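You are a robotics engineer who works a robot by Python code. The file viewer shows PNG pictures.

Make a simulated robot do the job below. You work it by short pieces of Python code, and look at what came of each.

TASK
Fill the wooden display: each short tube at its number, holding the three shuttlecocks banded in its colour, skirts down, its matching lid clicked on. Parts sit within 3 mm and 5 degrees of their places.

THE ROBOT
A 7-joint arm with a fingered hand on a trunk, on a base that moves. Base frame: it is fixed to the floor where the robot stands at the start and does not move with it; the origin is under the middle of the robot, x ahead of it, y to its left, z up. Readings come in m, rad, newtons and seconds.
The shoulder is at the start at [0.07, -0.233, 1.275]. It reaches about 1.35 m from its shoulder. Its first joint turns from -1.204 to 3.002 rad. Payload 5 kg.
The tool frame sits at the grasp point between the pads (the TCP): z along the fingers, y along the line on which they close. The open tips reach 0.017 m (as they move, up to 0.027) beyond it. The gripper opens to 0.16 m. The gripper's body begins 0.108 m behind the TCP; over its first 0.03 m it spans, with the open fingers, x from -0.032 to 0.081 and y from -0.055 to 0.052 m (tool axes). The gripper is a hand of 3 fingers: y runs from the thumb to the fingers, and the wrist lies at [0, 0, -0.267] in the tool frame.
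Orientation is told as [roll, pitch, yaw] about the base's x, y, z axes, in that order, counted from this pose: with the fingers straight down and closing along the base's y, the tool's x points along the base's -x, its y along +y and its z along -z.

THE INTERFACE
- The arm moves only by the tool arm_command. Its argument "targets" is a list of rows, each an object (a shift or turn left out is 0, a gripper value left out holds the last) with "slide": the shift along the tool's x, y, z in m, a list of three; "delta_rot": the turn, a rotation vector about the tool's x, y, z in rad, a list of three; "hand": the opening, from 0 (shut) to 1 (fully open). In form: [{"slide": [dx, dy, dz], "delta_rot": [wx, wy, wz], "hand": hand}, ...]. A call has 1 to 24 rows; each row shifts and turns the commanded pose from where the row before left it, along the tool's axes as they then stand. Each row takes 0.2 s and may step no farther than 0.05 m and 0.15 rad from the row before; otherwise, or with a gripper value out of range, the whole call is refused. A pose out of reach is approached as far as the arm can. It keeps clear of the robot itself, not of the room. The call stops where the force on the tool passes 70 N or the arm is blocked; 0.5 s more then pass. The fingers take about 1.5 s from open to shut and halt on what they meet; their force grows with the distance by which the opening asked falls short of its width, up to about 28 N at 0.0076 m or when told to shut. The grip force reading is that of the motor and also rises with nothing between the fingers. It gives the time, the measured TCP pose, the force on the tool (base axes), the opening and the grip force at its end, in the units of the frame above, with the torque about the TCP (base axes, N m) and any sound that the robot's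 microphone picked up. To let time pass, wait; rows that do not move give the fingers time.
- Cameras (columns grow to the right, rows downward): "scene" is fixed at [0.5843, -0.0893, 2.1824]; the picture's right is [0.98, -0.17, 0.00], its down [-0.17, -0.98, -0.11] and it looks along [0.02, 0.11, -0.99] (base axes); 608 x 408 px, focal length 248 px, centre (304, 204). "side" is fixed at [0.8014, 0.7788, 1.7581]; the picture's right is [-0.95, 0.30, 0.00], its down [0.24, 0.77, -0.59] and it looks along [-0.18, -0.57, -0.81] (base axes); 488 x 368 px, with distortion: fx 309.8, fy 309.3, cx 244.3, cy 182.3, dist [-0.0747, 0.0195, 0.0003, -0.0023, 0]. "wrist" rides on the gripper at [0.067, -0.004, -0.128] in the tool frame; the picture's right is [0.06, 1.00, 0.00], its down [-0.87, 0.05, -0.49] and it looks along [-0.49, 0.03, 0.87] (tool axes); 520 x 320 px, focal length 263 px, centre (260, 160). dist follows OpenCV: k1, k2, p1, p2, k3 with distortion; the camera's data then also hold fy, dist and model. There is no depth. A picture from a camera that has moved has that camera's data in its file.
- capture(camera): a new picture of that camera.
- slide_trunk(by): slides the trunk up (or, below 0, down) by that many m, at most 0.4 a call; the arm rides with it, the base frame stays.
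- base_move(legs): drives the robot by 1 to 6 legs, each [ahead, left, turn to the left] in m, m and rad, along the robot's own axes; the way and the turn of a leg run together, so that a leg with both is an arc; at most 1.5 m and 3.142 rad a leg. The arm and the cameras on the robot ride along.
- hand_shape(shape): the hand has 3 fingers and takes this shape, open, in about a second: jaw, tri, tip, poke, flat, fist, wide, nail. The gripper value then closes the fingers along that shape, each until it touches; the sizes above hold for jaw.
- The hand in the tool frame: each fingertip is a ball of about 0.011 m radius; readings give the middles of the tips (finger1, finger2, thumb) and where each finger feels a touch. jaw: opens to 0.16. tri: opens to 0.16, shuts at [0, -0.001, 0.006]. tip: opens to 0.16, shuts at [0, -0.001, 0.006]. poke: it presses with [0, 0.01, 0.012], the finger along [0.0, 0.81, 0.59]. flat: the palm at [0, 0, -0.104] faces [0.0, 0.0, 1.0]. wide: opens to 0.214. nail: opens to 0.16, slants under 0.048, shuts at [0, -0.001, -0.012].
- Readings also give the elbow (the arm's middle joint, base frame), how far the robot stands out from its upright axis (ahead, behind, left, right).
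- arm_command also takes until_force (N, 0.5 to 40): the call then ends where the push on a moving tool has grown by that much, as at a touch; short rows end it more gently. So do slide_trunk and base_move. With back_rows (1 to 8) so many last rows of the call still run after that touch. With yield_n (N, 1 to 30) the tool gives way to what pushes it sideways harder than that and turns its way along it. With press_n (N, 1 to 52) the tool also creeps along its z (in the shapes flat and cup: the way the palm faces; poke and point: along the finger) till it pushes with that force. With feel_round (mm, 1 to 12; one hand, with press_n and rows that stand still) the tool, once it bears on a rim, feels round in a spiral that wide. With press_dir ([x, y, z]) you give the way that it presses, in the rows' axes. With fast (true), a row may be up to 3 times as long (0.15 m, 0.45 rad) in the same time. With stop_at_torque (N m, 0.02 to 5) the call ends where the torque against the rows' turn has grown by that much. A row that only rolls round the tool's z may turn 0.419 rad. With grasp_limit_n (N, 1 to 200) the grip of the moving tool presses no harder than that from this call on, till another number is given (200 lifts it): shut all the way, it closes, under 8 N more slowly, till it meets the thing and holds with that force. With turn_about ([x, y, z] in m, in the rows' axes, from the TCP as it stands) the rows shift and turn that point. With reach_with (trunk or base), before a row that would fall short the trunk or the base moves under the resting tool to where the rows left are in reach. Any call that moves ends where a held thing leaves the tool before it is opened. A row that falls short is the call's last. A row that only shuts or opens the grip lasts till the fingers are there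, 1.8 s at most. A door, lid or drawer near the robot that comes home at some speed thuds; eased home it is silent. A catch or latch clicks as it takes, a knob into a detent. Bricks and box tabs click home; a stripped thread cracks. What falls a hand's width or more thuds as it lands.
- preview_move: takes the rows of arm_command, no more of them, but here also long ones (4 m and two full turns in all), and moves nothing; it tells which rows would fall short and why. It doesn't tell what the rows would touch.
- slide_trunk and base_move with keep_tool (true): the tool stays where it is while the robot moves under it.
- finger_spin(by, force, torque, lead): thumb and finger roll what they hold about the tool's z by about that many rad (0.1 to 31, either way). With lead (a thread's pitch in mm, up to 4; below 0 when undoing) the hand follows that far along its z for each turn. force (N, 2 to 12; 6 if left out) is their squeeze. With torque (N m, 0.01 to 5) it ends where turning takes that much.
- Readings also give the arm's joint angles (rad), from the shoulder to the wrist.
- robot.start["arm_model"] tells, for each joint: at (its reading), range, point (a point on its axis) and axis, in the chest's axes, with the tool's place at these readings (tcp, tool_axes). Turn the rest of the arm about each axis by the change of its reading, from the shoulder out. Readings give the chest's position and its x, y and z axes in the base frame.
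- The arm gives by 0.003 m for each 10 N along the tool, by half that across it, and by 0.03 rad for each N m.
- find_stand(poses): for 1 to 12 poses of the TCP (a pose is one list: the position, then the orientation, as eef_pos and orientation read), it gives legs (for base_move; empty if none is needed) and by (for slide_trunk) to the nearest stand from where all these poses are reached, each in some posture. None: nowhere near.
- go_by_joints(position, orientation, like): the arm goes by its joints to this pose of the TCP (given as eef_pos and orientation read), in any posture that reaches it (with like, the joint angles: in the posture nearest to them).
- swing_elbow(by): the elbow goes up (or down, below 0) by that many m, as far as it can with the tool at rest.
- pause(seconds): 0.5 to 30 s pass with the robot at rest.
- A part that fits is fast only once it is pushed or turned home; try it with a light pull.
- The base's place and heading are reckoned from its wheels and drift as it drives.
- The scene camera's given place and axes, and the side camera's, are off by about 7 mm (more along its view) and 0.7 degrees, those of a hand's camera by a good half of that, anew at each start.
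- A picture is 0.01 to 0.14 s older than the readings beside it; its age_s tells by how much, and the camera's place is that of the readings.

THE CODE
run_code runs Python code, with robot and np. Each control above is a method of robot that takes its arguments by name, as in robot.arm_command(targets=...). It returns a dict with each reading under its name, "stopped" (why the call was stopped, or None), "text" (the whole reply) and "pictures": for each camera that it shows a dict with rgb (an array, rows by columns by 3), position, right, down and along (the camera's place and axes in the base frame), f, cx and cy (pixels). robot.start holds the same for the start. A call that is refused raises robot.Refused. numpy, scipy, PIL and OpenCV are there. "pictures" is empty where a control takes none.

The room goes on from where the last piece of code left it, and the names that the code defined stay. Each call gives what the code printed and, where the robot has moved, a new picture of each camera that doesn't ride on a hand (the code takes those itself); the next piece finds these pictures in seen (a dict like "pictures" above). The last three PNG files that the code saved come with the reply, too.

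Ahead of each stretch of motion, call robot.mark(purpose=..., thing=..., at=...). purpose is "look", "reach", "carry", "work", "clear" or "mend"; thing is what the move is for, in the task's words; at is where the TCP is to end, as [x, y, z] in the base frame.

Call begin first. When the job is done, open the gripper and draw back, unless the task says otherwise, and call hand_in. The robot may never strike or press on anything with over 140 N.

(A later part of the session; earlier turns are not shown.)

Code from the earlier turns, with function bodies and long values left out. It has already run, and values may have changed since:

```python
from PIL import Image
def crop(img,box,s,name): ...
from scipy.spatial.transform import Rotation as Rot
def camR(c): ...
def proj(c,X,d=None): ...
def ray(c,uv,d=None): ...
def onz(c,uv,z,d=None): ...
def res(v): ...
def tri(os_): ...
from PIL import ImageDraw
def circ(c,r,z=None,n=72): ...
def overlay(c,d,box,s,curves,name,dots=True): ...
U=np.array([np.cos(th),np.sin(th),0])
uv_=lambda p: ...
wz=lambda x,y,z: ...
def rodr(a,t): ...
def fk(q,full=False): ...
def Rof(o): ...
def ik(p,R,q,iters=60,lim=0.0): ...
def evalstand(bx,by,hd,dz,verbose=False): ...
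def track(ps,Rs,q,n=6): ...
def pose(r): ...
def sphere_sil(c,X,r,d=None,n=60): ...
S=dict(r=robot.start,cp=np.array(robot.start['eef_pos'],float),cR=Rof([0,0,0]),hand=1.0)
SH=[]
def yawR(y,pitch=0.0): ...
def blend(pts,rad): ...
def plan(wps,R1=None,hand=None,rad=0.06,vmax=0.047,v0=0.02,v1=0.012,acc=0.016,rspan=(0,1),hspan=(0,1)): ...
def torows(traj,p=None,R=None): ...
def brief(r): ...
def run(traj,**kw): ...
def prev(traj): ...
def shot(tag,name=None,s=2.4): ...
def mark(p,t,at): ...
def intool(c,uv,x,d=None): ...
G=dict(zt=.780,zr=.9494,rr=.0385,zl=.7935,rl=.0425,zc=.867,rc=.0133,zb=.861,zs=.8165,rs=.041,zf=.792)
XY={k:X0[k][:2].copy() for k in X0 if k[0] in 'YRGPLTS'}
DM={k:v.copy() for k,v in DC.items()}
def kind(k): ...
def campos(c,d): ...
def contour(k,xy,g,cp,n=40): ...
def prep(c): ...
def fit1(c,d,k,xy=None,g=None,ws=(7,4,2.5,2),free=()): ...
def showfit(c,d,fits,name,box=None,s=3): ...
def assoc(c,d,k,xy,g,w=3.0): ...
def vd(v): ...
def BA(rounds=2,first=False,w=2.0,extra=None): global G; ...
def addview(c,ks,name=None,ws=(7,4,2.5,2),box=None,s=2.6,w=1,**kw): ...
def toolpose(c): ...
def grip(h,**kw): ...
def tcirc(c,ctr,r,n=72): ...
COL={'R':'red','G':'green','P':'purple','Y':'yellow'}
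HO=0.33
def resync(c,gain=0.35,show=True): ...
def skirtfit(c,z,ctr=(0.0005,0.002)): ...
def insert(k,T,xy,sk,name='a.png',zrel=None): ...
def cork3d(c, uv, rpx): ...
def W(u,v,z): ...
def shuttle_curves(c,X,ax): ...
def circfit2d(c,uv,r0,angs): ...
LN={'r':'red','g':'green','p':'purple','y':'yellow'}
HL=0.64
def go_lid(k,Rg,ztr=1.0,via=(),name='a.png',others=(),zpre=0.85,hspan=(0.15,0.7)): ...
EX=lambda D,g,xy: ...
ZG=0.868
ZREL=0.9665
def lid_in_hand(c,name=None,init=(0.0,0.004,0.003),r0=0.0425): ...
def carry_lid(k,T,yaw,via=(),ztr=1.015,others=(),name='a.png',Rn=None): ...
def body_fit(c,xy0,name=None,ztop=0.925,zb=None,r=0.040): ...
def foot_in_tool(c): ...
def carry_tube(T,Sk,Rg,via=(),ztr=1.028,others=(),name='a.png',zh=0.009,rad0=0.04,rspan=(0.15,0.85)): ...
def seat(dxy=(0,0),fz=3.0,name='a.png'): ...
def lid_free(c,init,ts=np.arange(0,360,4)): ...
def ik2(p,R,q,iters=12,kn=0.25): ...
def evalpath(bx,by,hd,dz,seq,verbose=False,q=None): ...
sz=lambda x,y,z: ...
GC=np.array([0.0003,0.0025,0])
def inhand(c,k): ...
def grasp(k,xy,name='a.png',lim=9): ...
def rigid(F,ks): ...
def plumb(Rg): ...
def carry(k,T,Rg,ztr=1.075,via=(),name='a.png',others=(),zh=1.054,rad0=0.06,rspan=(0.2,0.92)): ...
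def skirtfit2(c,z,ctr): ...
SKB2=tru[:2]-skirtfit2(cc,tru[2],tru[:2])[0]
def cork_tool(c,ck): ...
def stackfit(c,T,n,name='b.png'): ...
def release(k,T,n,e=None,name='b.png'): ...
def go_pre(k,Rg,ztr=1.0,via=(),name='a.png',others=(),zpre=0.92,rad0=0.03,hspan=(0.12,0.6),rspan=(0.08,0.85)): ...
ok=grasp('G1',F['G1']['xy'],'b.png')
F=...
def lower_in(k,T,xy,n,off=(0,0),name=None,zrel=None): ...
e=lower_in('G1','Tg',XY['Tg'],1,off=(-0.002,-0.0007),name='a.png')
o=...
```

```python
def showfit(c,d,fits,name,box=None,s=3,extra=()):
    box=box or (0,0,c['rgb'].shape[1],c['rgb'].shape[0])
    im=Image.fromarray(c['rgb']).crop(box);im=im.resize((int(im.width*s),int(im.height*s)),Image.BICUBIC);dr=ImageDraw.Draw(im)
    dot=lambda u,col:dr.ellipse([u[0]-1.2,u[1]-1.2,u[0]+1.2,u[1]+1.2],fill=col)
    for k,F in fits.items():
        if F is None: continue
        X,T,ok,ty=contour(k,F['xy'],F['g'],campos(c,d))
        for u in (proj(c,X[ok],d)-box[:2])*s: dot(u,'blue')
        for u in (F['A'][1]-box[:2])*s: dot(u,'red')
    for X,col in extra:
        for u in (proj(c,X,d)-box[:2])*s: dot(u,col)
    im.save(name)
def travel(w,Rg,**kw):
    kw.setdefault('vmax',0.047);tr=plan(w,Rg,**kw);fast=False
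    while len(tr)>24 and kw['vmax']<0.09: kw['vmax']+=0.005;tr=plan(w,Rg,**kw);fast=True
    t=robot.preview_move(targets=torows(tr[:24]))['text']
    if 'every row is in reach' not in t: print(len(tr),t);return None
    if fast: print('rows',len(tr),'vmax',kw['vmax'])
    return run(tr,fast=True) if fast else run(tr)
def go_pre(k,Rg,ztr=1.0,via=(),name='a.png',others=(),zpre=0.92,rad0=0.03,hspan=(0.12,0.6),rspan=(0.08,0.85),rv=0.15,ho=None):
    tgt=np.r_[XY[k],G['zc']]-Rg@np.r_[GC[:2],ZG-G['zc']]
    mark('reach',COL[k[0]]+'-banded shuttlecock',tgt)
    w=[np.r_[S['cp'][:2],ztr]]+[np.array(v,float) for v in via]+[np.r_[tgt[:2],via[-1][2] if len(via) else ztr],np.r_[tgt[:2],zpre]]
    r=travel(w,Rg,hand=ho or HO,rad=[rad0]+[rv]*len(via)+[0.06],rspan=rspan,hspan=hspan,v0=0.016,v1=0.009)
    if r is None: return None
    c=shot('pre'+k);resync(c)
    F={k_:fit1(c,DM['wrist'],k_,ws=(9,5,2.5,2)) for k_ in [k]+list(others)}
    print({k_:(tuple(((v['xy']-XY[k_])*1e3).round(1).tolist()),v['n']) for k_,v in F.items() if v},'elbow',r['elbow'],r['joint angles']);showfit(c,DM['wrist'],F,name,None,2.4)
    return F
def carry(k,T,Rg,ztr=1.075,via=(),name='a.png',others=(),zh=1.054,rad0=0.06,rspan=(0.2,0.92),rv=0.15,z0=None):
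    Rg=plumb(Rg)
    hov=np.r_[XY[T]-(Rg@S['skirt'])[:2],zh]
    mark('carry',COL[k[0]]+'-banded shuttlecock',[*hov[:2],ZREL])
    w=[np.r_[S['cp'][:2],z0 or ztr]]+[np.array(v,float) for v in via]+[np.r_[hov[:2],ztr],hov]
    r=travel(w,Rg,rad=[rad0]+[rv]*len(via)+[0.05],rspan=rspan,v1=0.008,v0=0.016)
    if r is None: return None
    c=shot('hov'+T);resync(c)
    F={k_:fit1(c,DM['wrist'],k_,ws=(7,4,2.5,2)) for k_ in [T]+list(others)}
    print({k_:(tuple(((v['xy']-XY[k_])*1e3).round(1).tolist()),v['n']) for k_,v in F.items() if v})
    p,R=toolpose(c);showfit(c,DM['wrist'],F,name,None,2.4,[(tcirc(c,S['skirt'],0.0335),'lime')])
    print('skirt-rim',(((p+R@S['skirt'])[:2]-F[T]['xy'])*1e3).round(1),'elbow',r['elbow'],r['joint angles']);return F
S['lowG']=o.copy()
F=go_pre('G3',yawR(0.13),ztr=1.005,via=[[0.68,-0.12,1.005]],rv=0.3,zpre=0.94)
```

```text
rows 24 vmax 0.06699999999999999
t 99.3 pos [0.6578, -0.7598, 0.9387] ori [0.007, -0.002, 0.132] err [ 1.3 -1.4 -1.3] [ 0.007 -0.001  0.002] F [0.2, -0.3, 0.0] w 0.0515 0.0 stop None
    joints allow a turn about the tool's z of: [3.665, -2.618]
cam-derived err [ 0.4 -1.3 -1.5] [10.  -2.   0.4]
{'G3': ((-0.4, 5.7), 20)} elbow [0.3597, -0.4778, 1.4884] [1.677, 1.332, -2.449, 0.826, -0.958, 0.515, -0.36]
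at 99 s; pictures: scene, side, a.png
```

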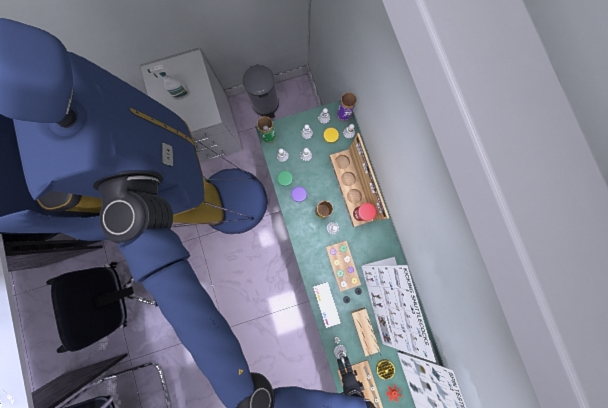

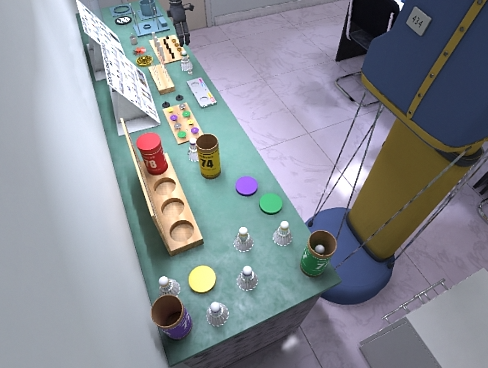

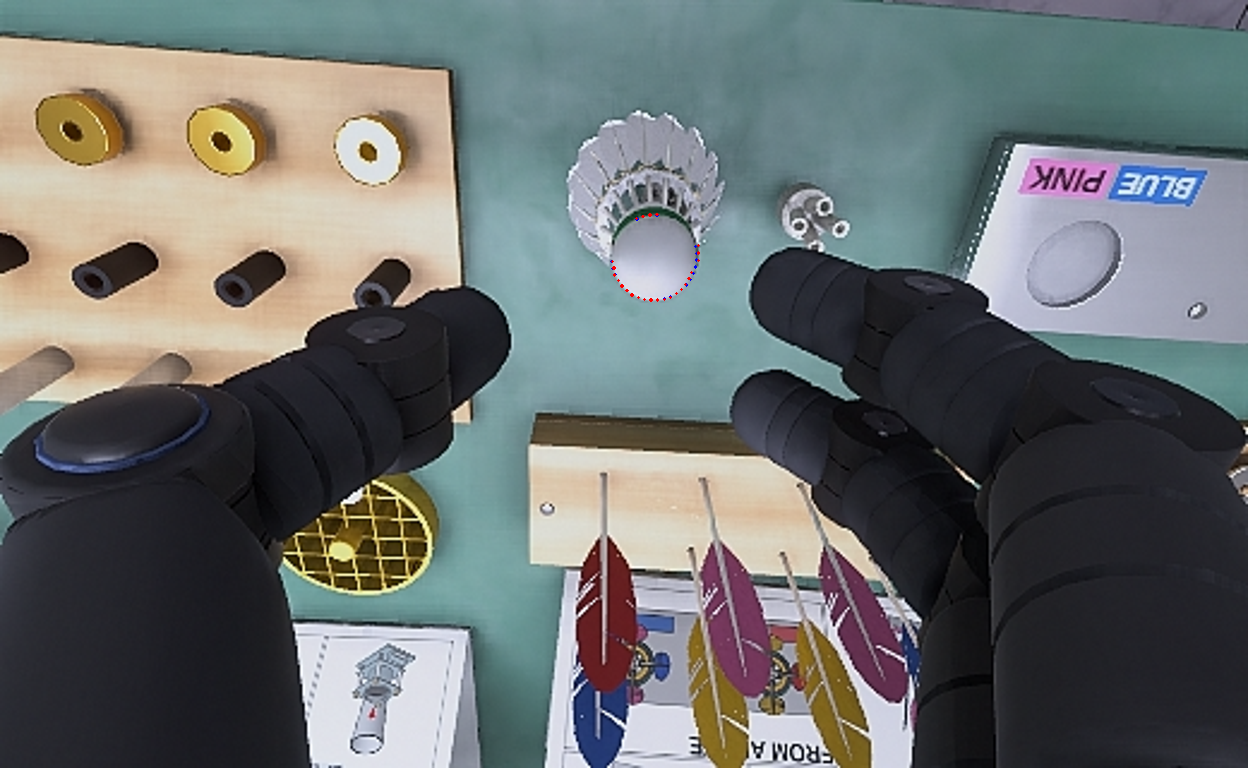

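```python
c=SH[-1];b=onz(c,np.array((604,475))/2.4,0.805,DM['wrist']);o_,v_=ray(c,np.array((607,690))/2.4,DM['wrist']);print('feather',uv_(b),uv_(o_+v_*((b-o_)@U)/(v_@U)))
ok=grasp('G3',F['G3']['xy'],'b.png')
if ok: F=carry('G3','Tg',yawR(0.13),ztr=1.07,z0=1.04,via=[[0.69,-0.17,1.072]],rv=0.25,others=['Y1','P1'],rad0=0.07)
```

```text
feather [ 0.6874 -0.8393  0.805 ] [ 0.6874 -0.8357  0.9241]
t 102.2 pos [0.6576, -0.7514, 0.8643] ori [0.004, -0.002, 0.128] err [ 1.5  1.3 -3.7] [ 0.004 -0.001 -0.002] F [0.0, -0.1, 0.0] w 0.0194 6.6 stop None
    touch: [[0.0092, 0.0128, 0.0065], [-0.0096, 0.013, 0.0058], [0.0009, -0.0104, 0.0053]] | joints allow a turn about the tool's z of: [3.84, -2.793]
cam-derived err [ 2.2 -0.6 -3.7] [ 6.5 -1.9 -1.3]
before [ 2.4  3.4 -0.5] cork [ 2.   2.2 -0.5] 13 skirt [ 1.7  1.5 83.7]
rows 24 vmax 0.072
t 107.7 pos [0.4771, 0.4816, 1.0545] ori [0.008, 0.002, 0.128] err [-1.6  0.7  0.5] [-0.    -0.002 -0.002] F [0.3, -0.3, -1.2] w 0.0188 8.6 stop None
    touch: [[0.0099, 0.013, 0.0056], [-0.0095, 0.014, 0.0055], [0.0009, -0.0116, 0.0052]] | joints allow a turn about the tool's z of: [0.873, -5.236]
cam-derived err [-1.3 -1.  -0.4] [ 1.2 -3.7 -3.9]
{'Tg': ((-2.1, 0.2), 15), 'Y1': ((-1.5, -0.4), 27), 'P1': ((-1.5, -0.4), 32)}
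skirt-rim [ 1.1 -1.1] elbow [0.6859, 0.1416, 1.56] [1.698, -0.002, -1.895, 2.108, -1.222, -0.059, 2.073]
at 108 s; pictures: scene, side, b.png, a.png
```

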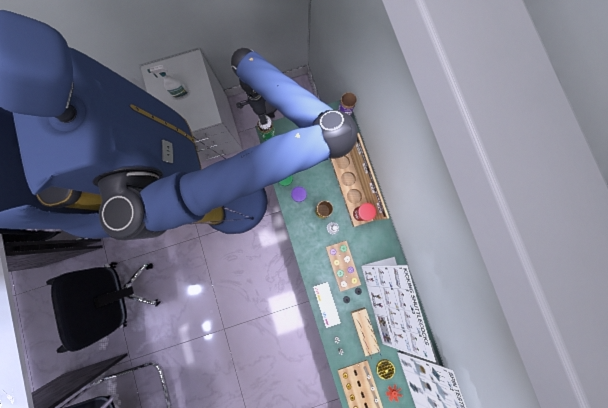

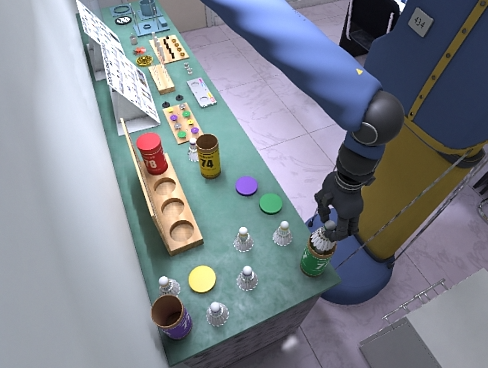

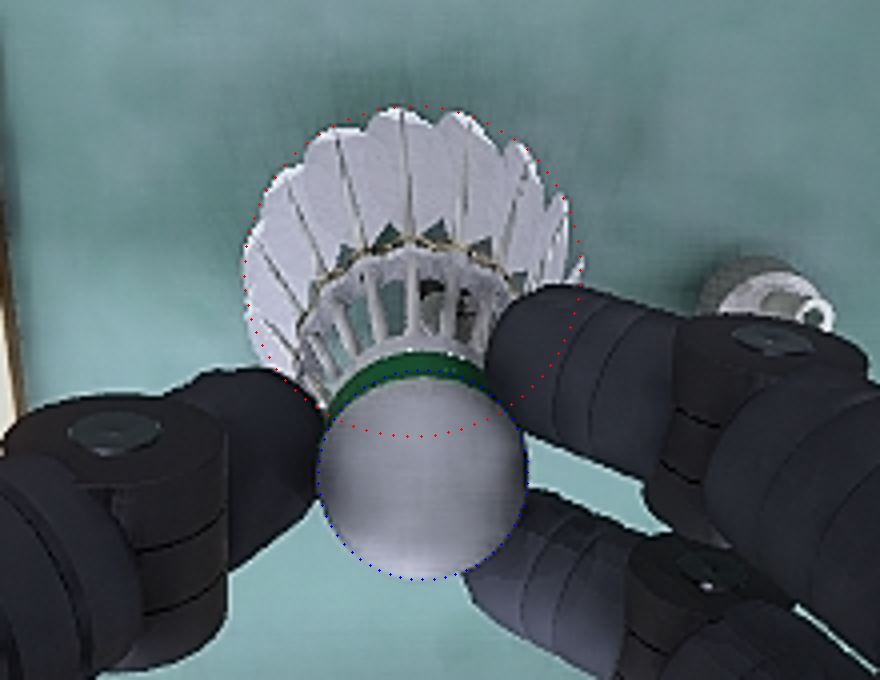

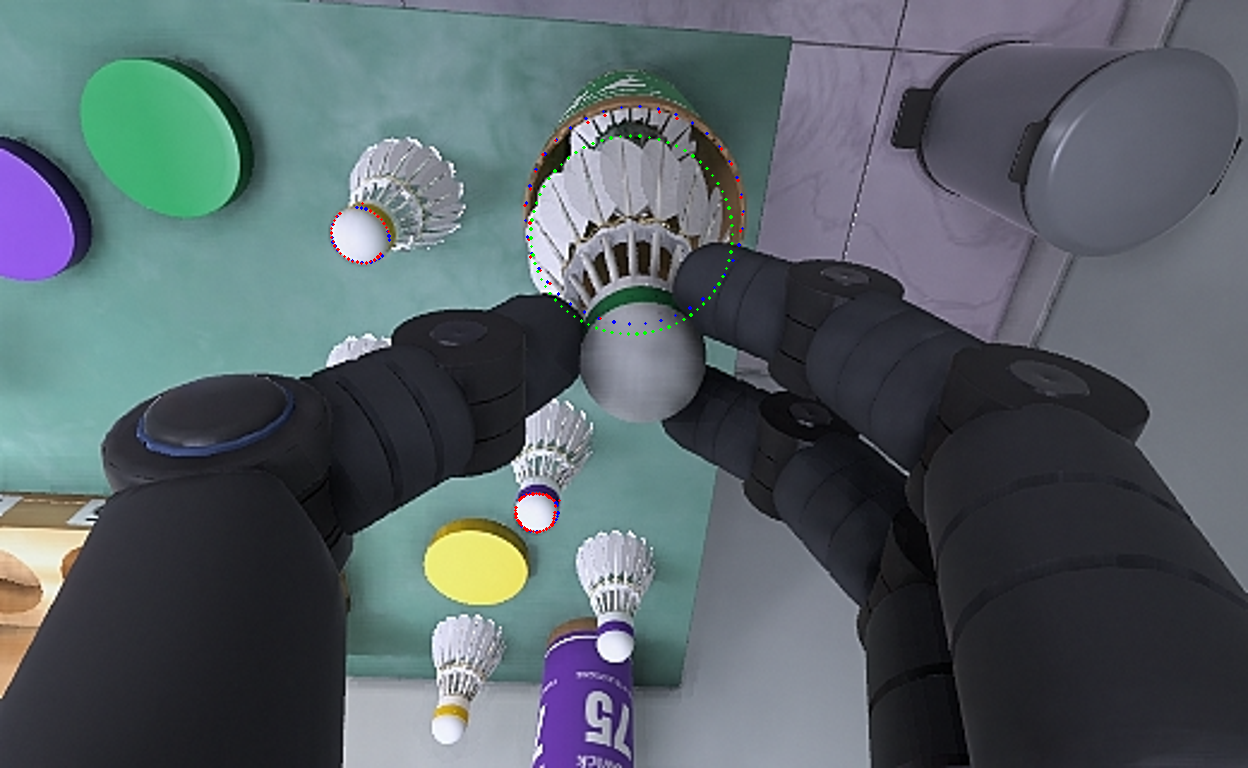

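```python
XY['Tg']=0.3*XY['Tg']+0.7*F['Tg']['xy']
crop(seen['scene']['rgb'],(300,290,400,400),6,'c.png')
e=lower_in('G3','Tg',XY['Tg'],2,off=(-0.0032,-0.0008),name='a.png')
if e is not None and np.linalg.norm(e)<0.004: o=release('G3','Tg',2,e)
```

```text
skirt [ 1.7  0.4 83.7] [2.4 0.4] cork [ 1.2  3.3 -0.5] tilt mrad [25. -3.  0.]
t 109.4 pos [0.4702, 0.4816, 0.9683] ori [0.032, -0.003, 0.128] err [-3.2  2.2  1.8] [ 0.004 -0.001 -0.002] F [0.5, -1.2, -0.4] w 0.0169 6.1 stop None
    touch: [[0.0095, 0.0128, 0.0056], [-0.0098, 0.0139, 0.0053], [0.0008, -0.0101, 0.0044]] | joints allow a turn about the tool's z of: [1.047, -5.236]
cam-derived err [-0.5  1.4  2. ] [ 4.6 -3.7 -3.2]
rim shift [1.7 0. ] cork err [-2.2  1.6] skirt err [-2.2  1.5] z 0.9685
t 110.7 pos [0.4754, 0.4798, 0.9706] ori [0.032, -0.003, 0.128] err [-0.   1.5  3.4] [ 0.004 -0.001 -0.002] F [-0.3, 1.6, 0.2] w 0.0238 0.0 stop None
    mean force: [-0.08, 0.07, -0.18] | joints allow a turn about the tool's z of: [1.047, -5.236]
cam-derived err [-0.3  1.1  1.3] [ 6.3 -2.5 -3.2]
rim shift [-0.6  0. ]
released at [-0.8 -0.6]
cork off axis [-5.4 -2. ] 19
at 111 s; pictures: scene, side, c.png, a.png, b.png
```

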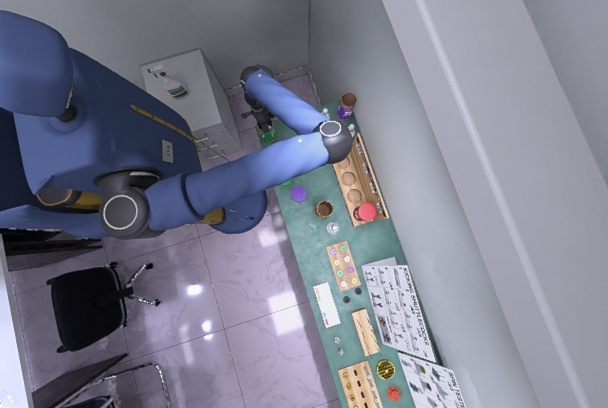

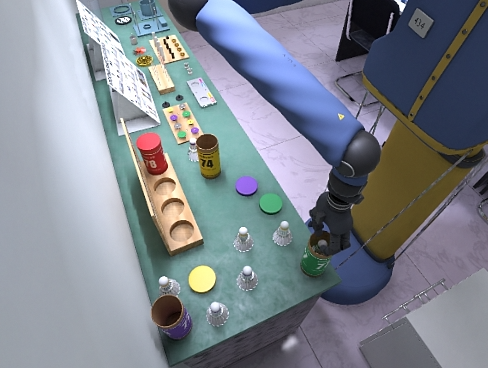

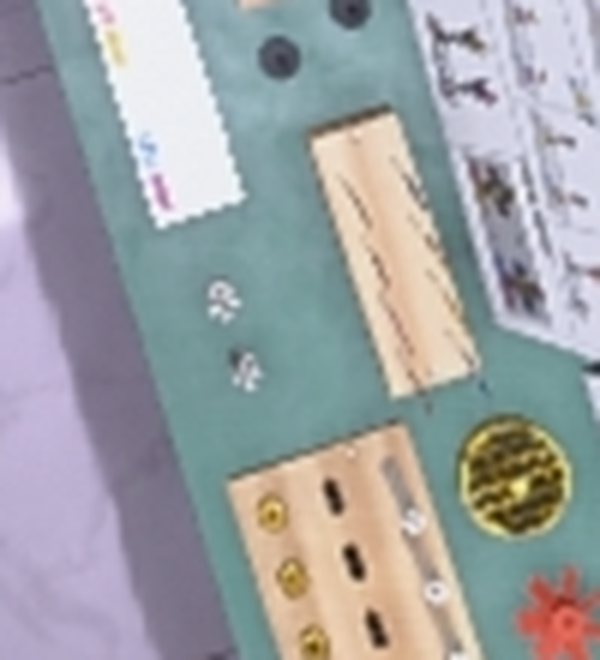

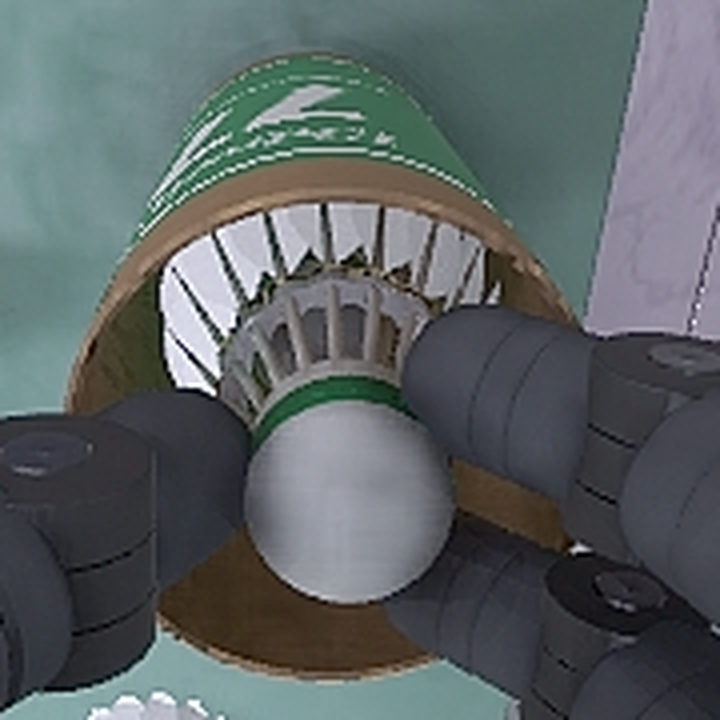

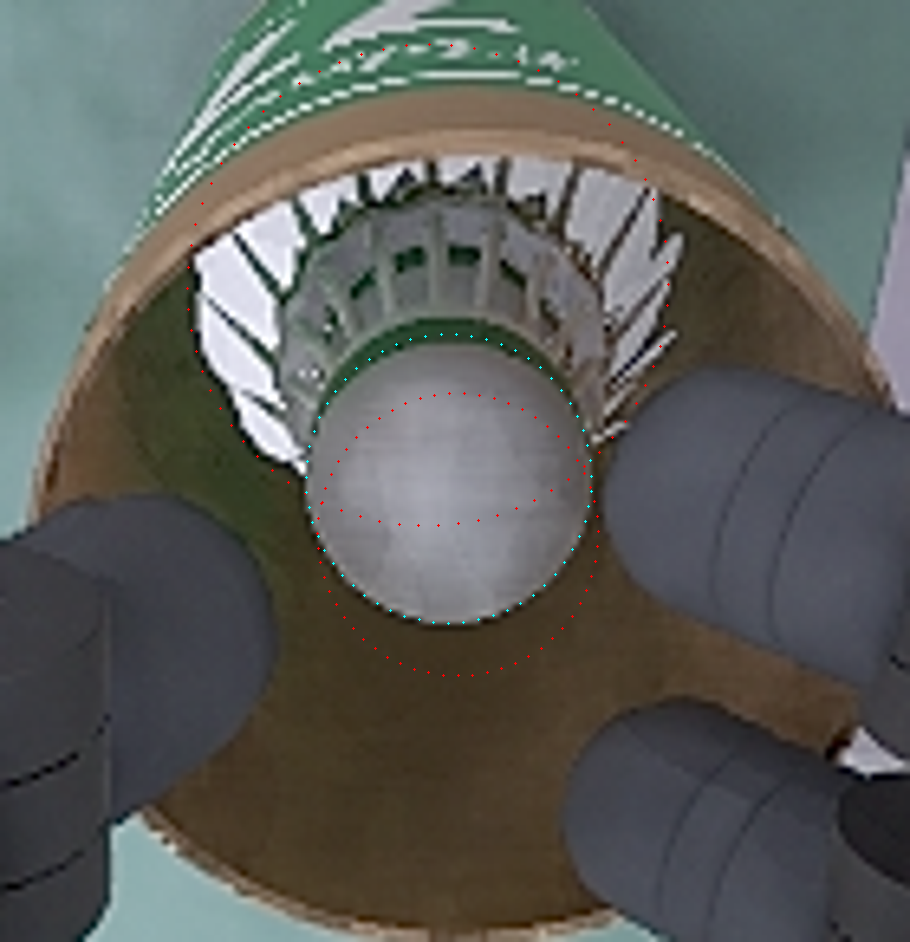

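```python
def cage(k,T,o,yaw,name='b.png',pitch=0.0,zend=0.9562):
    resync(SH[-1],gain=0.6,show=False)
    p,R=toolpose(SH[-1]);Rg=yawR(yaw,pitch)
    ax=XY[T]-0.15*np.array(o)
    P_=lambda z:np.r_[ax-(Rg@np.array([0,0.0033,0.006]))[:2],z]
    mark('work',COL[k[0]]+'-banded shuttlecock',P_(zend))
    tr=[(P_(0.9635),Rg,0.135),(P_(0.9595),Rg,0.105),(P_(zend+0.0008),Rg,0.07),(P_(zend),Rg,0.04),(P_(zend),Rg,0.03)]
    r=run(tr,grasp_limit_n=3,until_force=6);print(r['fingertips'])
    c=shot('cage'+T);resync(c);p,R=toolpose(c);Fr=fit1(c,DM['wrist'],T,ws=(4,2.5,2));print('rim shift',((Fr['xy']-XY[T])*1e3).round(1),'tool-rim',((p[:2]-Fr['xy'])*1e3).round(1),p[2].round(4))
    cg=dict(c);cg['rgb']=(255*(c['rgb']/255.)**0.7).astype(np.uint8)
    overlay(cg,DM['wrist'],(195,45,335,190),6.5,shuttle_curves(c,np.r_[Fr['xy'],0.935],[0,0,1])[:1]+[(sphere_sil(c,np.r_[Fr['xy'],0.935],G['rc'],DM['wrist']),'red')],name)
    return Fr
Fr=cage('G3','Tg',o,0.13)
```

```text
t 112.7 pos [0.4747, 0.4822, 0.9571] ori [0.006, -0.005, 0.127] err [-0.9  2.1  0.9] [ 0.007 -0.004 -0.003] F [0.0, 0.9, 1.2] w 0.0083 2.4 stop None
    touch: [[0.0087, 0.0121, 0.0178], -, [0.0016, -0.0071, 0.0122]] | joints allow a turn about the tool's z of: [1.047, -5.236]
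[[0.0154, 0.0146, 0.0061], [-0.0143, 0.0154, 0.0054], [0.0002, -0.0155, 0.0041]]
cam-derived err [-0.8  1.2 -0.8] [ 7.  -3.7 -1.5]
rim shift [-1.1  0.9] tool-rim [ 1.5 -2.7] 0.9554
at 113 s; pictures: scene, side, b.png
```

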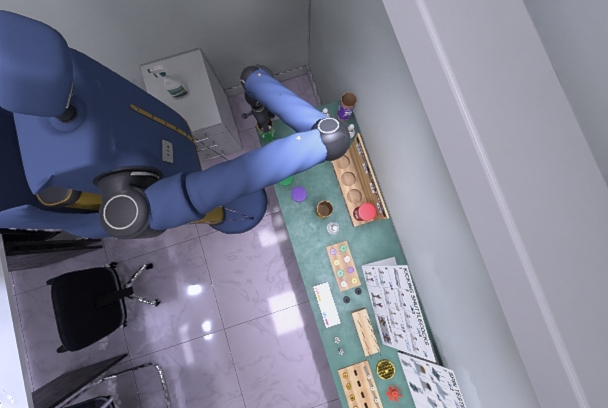

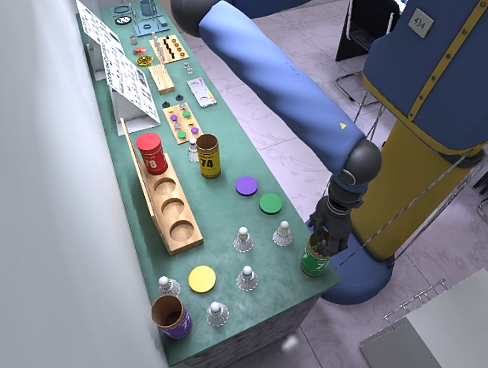

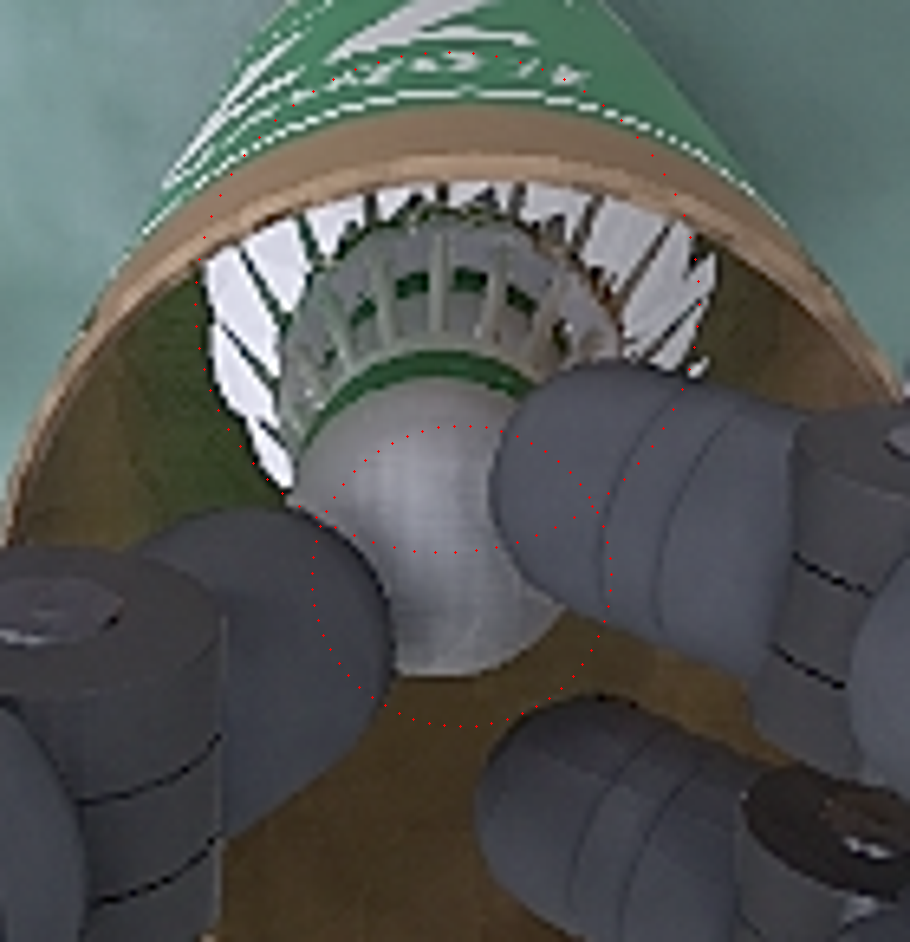

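```python
XY['Tg']=0.5*(XY['Tg']+Fr['xy'])
p0=S['cp'].copy();Rg=S['cR']
def cagecheck(T,name='b.png'):
    c=shot('cage'+T);resync(c);p,R=toolpose(c);Fr=fit1(c,DM['wrist'],T,ws=(4,2.5,2));print('rim shift',((Fr['xy']-XY[T])*1e3).round(1),'tool-rim',((p[:2]-Fr['xy'])*1e3).round(1),p[2].round(4))
    cg=dict(c);cg['rgb']=(255*(c['rgb']/255.)**0.7).astype(np.uint8)
    overlay(cg,DM['wrist'],(195,45,335,190),6.5,shuttle_curves(c,np.r_[Fr['xy'],0.935],[0,0,1])[:1]+[(sphere_sil(c,np.r_[Fr['xy'],0.935],G['rc'],DM['wrist']),'red')],name);return Fr
r=run([(p0+[0.0017,0.0009,0],Rg,None),(p0+[0.0034,0.0018,0],Rg,None)],until_force=4)
Fr=cagecheck('Tg')
```

```text
t 113.6 pos [0.477, 0.4836, 0.9581] ori [0.006, -0.005, 0.127] err [-1.7  1.3  2.2] [ 0.007 -0.004 -0.003] F [-0.2, 0.5, 0.9] w 0.0091 3.2 stop None
    touch: [[0.0092, 0.0111, 0.0178], -, [0.0021, -0.0067, 0.0131]] | joints allow a turn about the tool's z of: [1.047, -5.236]
cam-derived err [-0.6  0.9  2.1] [ 7.8 -3.2 -3.5]
rim shift [0.4 0.2] tool-rim [ 3.8 -0.5] 0.958
at 114 s; pictures: scene, side, b.png
```

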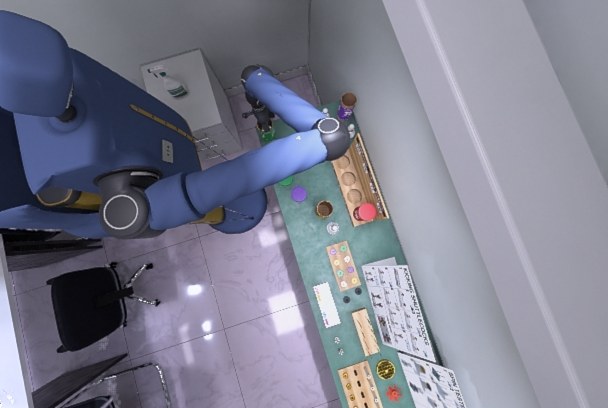

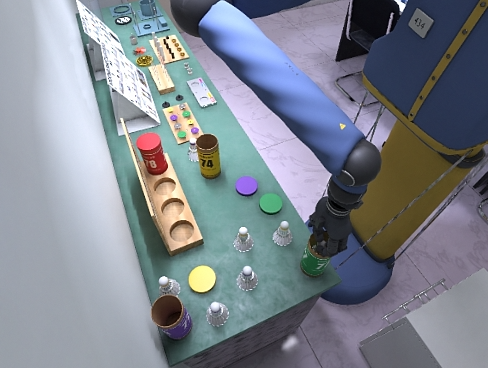

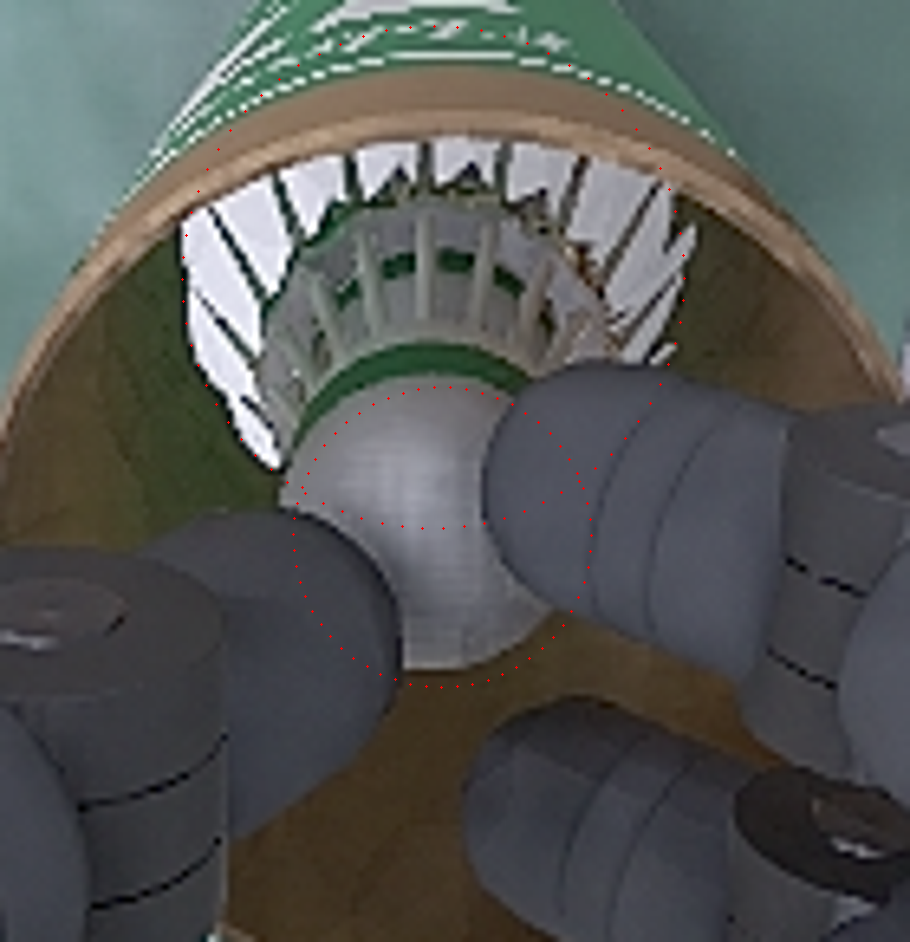

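```python
LC=np.array([0.0,0.002,0])
def go_lid(k,Rg,ztr=1.0,via=(),name='a.png',others=(),zpre=0.835,hspan=(0.15,0.7),rv=0.12,rspan=(0.1,0.8)):
    tgt=np.r_[XY[k],0.799]-Rg@LC
    mark('reach',LN[k[1]]+' lid',tgt)
    w=[np.r_[S['cp'][:2],ztr]]+[np.array(v,float) for v in via]+[np.r_[tgt[:2],via[-1][2] if len(via) else ztr],np.r_[tgt[:2],zpre]]
    r=travel(w,Rg,hand=HL,rad=[0.025]+[rv]*len(via)+[0.06],rspan=rspan,hspan=hspan,v0=0.015,v1=0.009)
    if r is None: return None
    c=shot('pre'+k);resync(c)
    F={k_:fit1(c,DM['wrist'],k_,ws=(9,5,2.5,2)) for k_ in [k]+list(others)}
    print({k_:(tuple(((v['xy']-XY[k_])*1e3).round(1).tolist()),v['n']) for k_,v in F.items() if v},'elbow',r['elbow'],r['joint angles']);showfit(c,DM['wrist'],F,name,None,2.4)
    return F
S['hand']=0.065
F=go_lid('Lg',yawR(0.05),others=['Lp'])
cs=dict(robot.capture(camera='side')['pictures']['side'])
tg=XY['Tg']+[0.0013,0.0004]
overlay(cs,DM['side'],(300,222,345,267),18,[(circ(np.r_[tg,G['zr']],0.039),'cyan'),(sphere_sil(cs,np.r_[tg,0.9365],0.0135,DM['side']),'red')],'b.png')
```

```text
t 116.7 pos [0.5232, 0.2159, 0.8335] ori [-0.001, -0.002, 0.051] err [-0.8 -0.8 -1.5] [-0.001 -0.002  0.001] F [-0.2, -0.8, -0.3] w 0.1029 0.1 stop None
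    joints allow a turn about the tool's z of: [1.396, -4.712]
cam-derived err [-0.5 -1.4 -2.7] [ 2.1 -1.9  1.7]
{'Lg': ((-1.0, 2.0), 23), 'Lp': ((-0.4, 1.7), 10)} elbow [0.6687, -0.1223, 1.4115] [1.436, 0.461, -2.218, 2.124, -1.002, -0.463, 1.637]
at 117 s; pictures: scene, side, a.png, b.png
```

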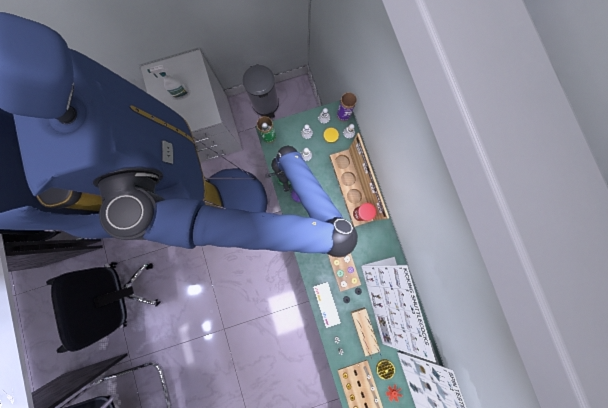

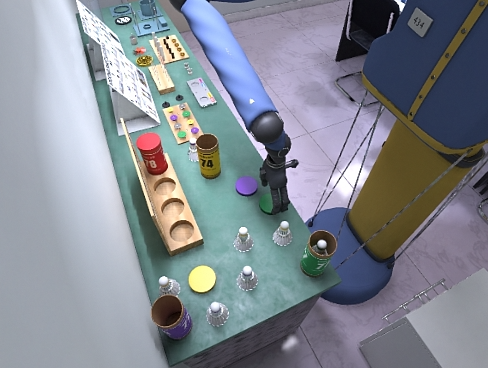

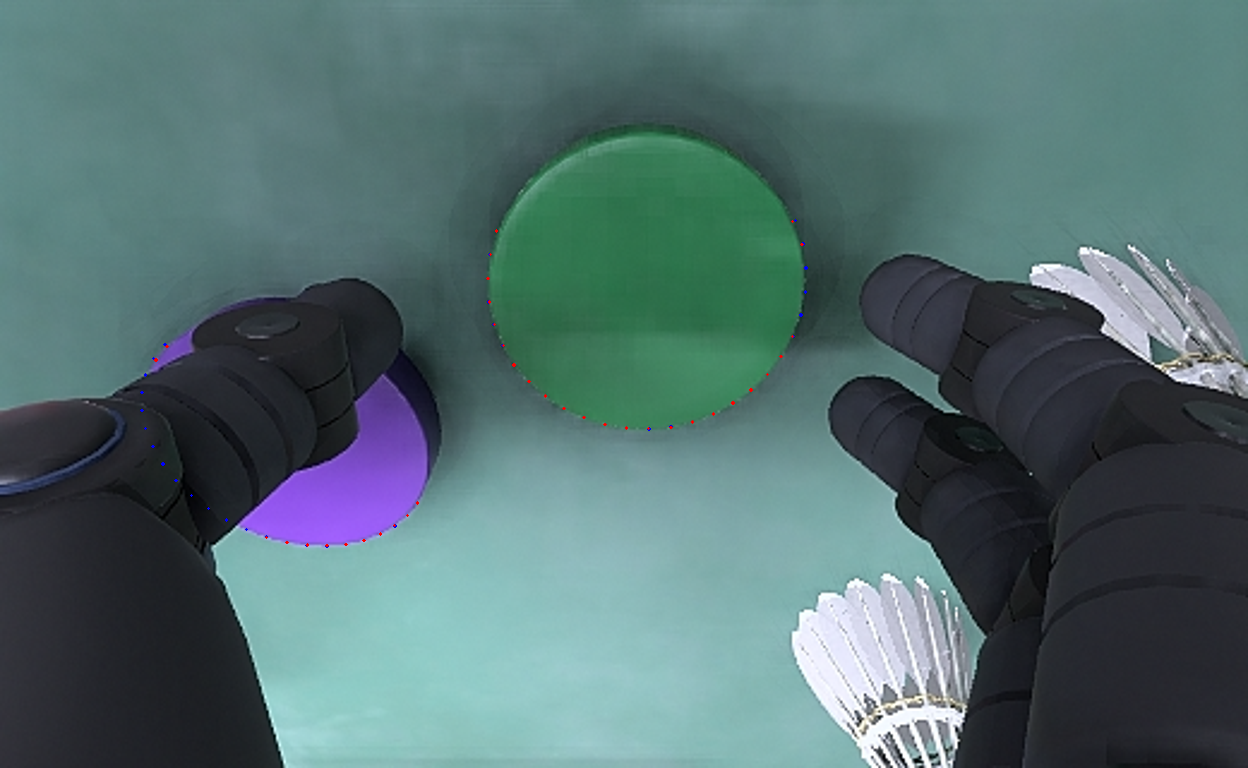

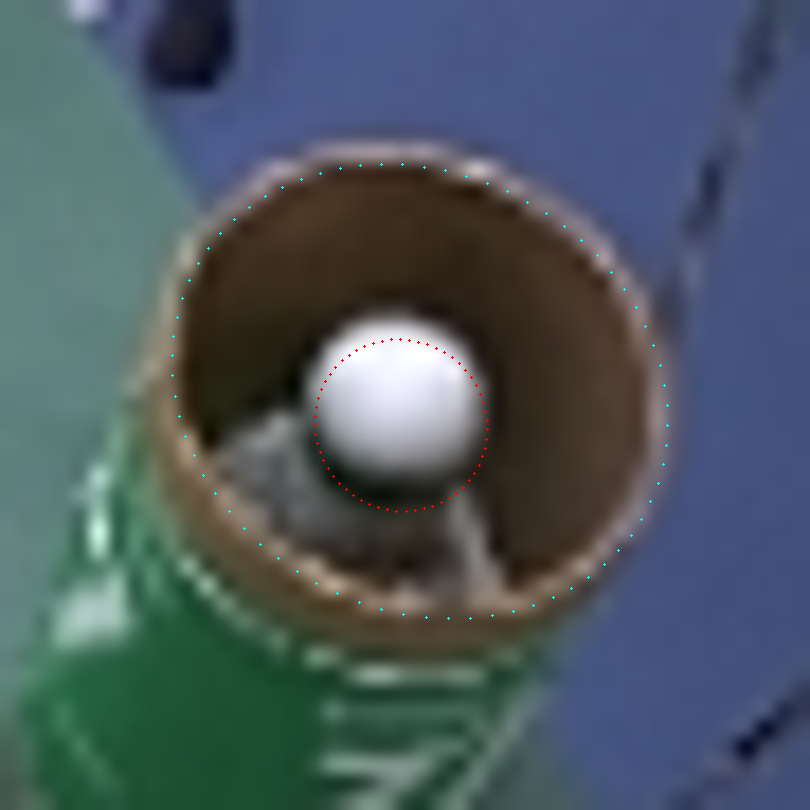

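```python
def grasp_lid(k,xy,name='b.png'):
    XY[k]=xy.copy();Rg=S['cR'];t=np.r_[xy,0]-Rg@LC;p0=S['cp'].copy()
    zs=[z for z in (0.826,0.820,0.814,0.809,0.805,0.802,0.800,0.798,0.796,0.794,0.792) if z<p0[2]-0.002]
    tr=[(np.r_[p0[:2]+(t[:2]-p0[:2])*min(1,(i+1)/3),z],Rg,None) for i,z in enumerate(zs)]
    r=run(tr,until_force=2);c=shot('touch'+k);p,R=toolpose(c);S['cp']=p.copy();S['cR']=Rg
    Fl=fit1(c,DM['wrist'],k);lt=R.T@(np.r_[Fl['xy'],G['zl']]-p);print('z',p[2].round(4),'lid in tool',(lt*1e3).round(1))
    if not (0.7955<p[2]<0.802) or np.abs(lt[:2]-LC[:2]).max()>0.004: return False
    q=p+R@np.array([lt[0]*0.7,0,0])+[0,0,0.0002]
    r=run([(q,Rg,0.6),(q,Rg,0.0)],grasp_limit_n=22);print(r['fingertips'])
    c=shot('grip'+k);resync(c);S['lidz']=toolpose(c)[0][2]-G['zl'];S['lidR']=toolpose(c)[1];S['lid']=lid_in_hand(c,name);print('lid in hand',(S['lid']*1e3).round(1))
    return 0.073<r['grip_width']<0.082
ok=grasp_lid('Lg',F['Lg']['xy'])
```

```text
t 119.3 pos [0.5238, 0.2205, 0.7979] ori [0.002, -0.001, 0.049] err [0.8 1.8 5.9] [ 0.002 -0.001 -0.001] F [0.1, -0.5, 1.8] w 0.103 0.1 stop stopped in row 10: the force on the tool changed by as much as was asked; the commanded pose now lies on the row's line, as far along as the tool got
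    touch: [[0.0158, 0.0648, 0.0189], -, -] | joints allow a turn about the tool's z of: [1.396, -4.712] | stopped in row 10: the force on the tool changed by as much as was asked; the commanded pose now lies on the row's line, as far along as the tool got
z 0.7996 lid in tool [-1.5  2.9  6.3]
t 120.3 pos [0.5253, 0.2193, 0.7991] ori [0.0, -0.001, 0.049] err [-1.1  0.4 -0.7] [ 0.    -0.001 -0.001] F [0.4, 0.9, -0.4] w 0.0764 22.5 stop None
    touch: [[0.0117, 0.0441, 0.0059], [-0.0124, 0.0429, 0.0065], [0.0001, -0.0391, 0.0056]] | joints allow a turn about the tool's z of: [1.396, -4.712]
[[0.0141, 0.0517, 0.0061], [-0.0145, 0.051, 0.0063], [-0.0011, -0.0483, 0.0054]]
cam-derived err [-0.6  0.1 -1.1] [ 4.8 -5.8  1.2]
lid in hand [1.5 2.8 5.4]
at 120 s; pictures: scene, side, b.png
```

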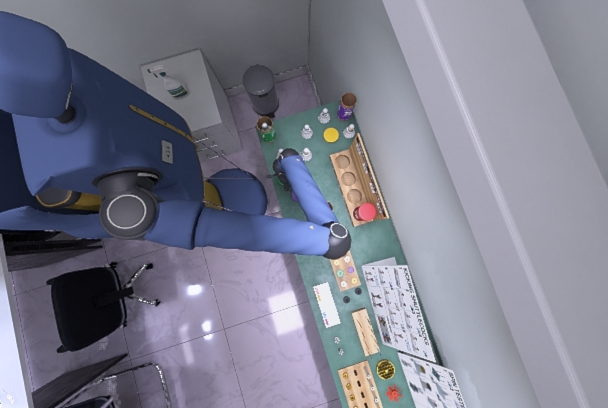

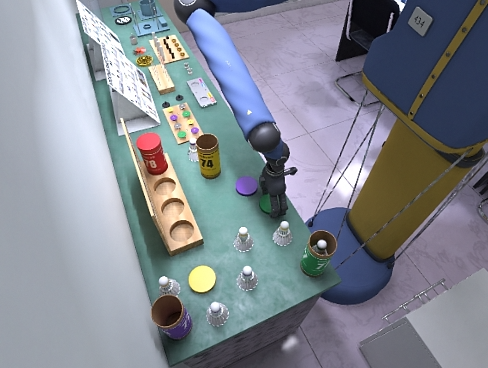

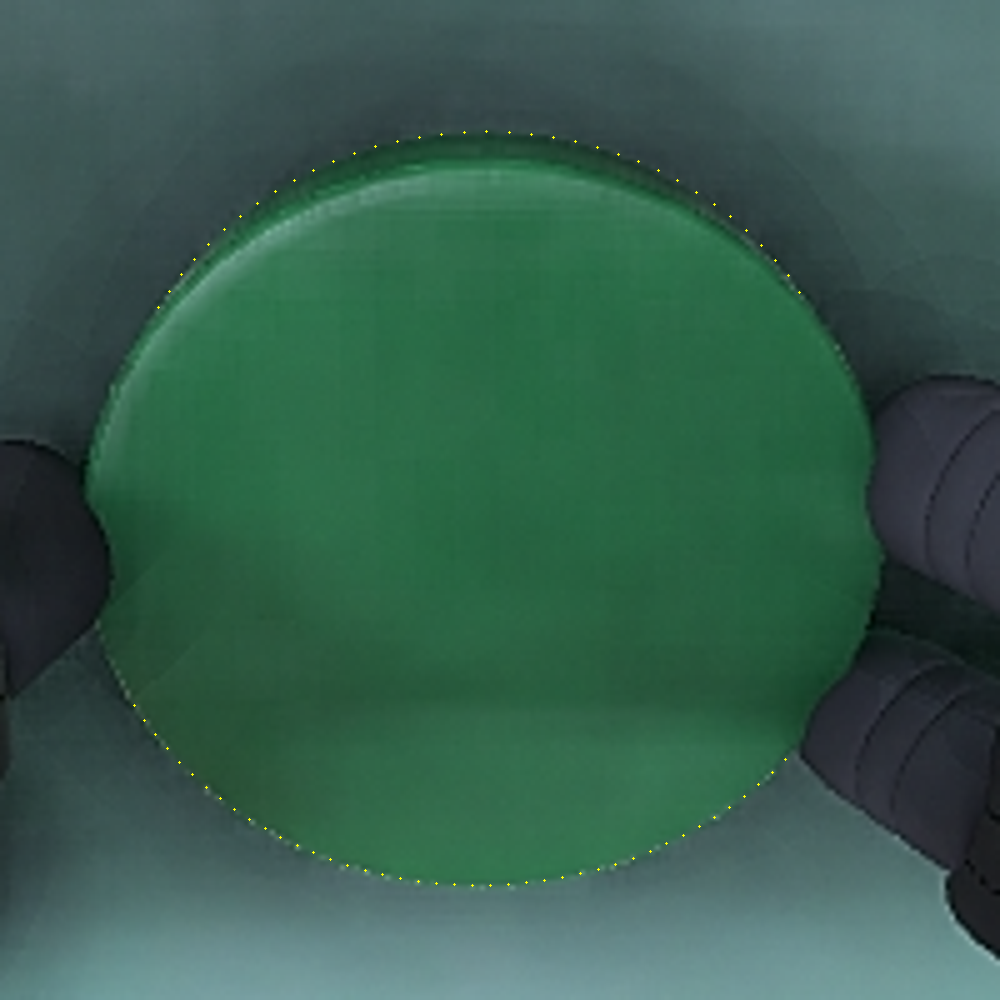

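```python
cs_=[a for a in SH if a['tag']=='seat'][0]
for nm,px,x in [('dip outer',(262,340),.014),('dip inner',(402,340),.014),('dip ctr',(333,329),.014),('dip far side',(415,440),-.014),('dip far side2',(415,440),-.012),('pip inner',(212,440),.016),('pip ring ctr',(65,432),.017),('pip ring in',(165,415),.017)]:
    print(nm,intool(cs_,np.array(px)/2.4,x,DM['wrist']))
cc=[a for a in SH if a['tag']=='afterbase'][0]
for nm,px,x in [('pip outer',(122,452),.016),('pip inner',(347,440),.016),('pip ctr',(232,410),.017),('pip far',(365,545),-.016),('pip far',(365,545),-.014)]:
    print('narrow',nm,intool(cc,np.array(px)/2.4,x,DM['wrist']))
def carry_lid(k,T,Rg,via=(),ztr=1.01,others=(),name='a.png',rad0=0.07,z0=None,rv=0.12):
    hov=np.r_[XY[T],0.984]-Rg@np.r_[S['lid'][:2],0];hov[2]=0.984
    mark('carry',LN[k[1]]+' lid',[*hov[:2],0.957])
    w=[np.r_[S['cp'][:2],z0 or ztr]]+[np.array(v,float) for v in via]+[np.r_[hov[:2],ztr],hov]
    r=travel(w,Rg,rad=[rad0]+[rv]*len(via)+[0.026],rspan=(0.15,0.85),v0=0.012,v1=0.006,acc=0.014)
    if r is None: return None
    c=shot('hov'+k);resync(c);p,R=toolpose(c)
    lt=lid_in_hand(c,init=S['lid']);b=body_fit(c,XY[T],'b.png')
    F={k_:fit1(c,DM['wrist'],k_,ws=(5,2.5,2)) for k_ in others};print({k_:(tuple(((v['xy']-XY[k_])*1e3).round(1).tolist()),v['n']) for k_,v in F.items() if v});showfit(c,DM['wrist'],F,name,None,2.4)
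    print('lid in hand',(lt*1e3).round(1),'body-XY',((b-XY[T])*1e3).round(1),'lid-body',(((p+R@S['lid'])[:2]-b)*1e3).round(1),'tilt',(Rot.from_matrix(R@S['lidR'].T).apply([0,0,1])[:2]*1e3).round(1));return b
b=carry_lid('Lg','Tg',yawR(0.13),others=['Y1','P1'])
for tag in ['relG2','relG1','relG3','cageTg']:
    cc=[a for a in SH if a['tag']==tag][-1];print(tag,((body_fit(cc,XY['Tg'])-fit1(cc,DM['wrist'],'Tg')['xy'])*1e3).round(1))
```

```text
dip outer [ 0.014  -0.0643 -0.0255]
dip inner [ 0.014  -0.0417 -0.0221]
dip ctr [ 0.014  -0.0547 -0.0195]
dip far side [-0.014  -0.0446 -0.0129]
dip far side2 [-0.012  -0.0437 -0.0156]
pip inner [ 0.016  -0.0544 -0.0572]
pip ring ctr [ 0.017  -0.071  -0.0586]
pip ring in [ 0.017  -0.062  -0.0537]
narrow pip outer [ 0.016  -0.063  -0.0605]
narrow pip inner [ 0.016  -0.0384 -0.0556]
narrow pip ctr [ 0.017  -0.0546 -0.0517]
narrow pip far [-0.016  -0.0454 -0.0416]
narrow pip far [-0.014  -0.0444 -0.0436]
t 123.5 pos [0.4738, 0.4824, 0.9833] ori [0.006, 0.0, 0.127] err [-1.9  1.5 -0.7] [ 0.006  0.001 -0.003] F [-0.1, -0.5, -0.8] w 0.0763 21.8 stop None
    touch: [[0.0119, 0.0437, 0.006], [-0.0118, 0.0436, 0.0061], [0.0006, -0.0389, 0.0052]] | joints allow a turn about the tool's z of: [1.047, -5.236]
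cam-derived err [-0.9  0.7 -0.3] [ 6.9 -3.5 -1.4]
{'Y1': ((-3.3, 3.6), 15), 'P1': ((0.3, 0.1), 34)}
lid in hand [-0.5  2.9  7.4] body-XY [2.2 1.3] lid-body [-3.1 -0.5] tilt [ 2.  -1.6]
relG2 [6.6 1.9]
relG1 [0.7 2.2]
relG3 [0.6 2.2]
cageTg [-0.6  2.1]
at 124 s; pictures: scene, side, b.png, a.png
```

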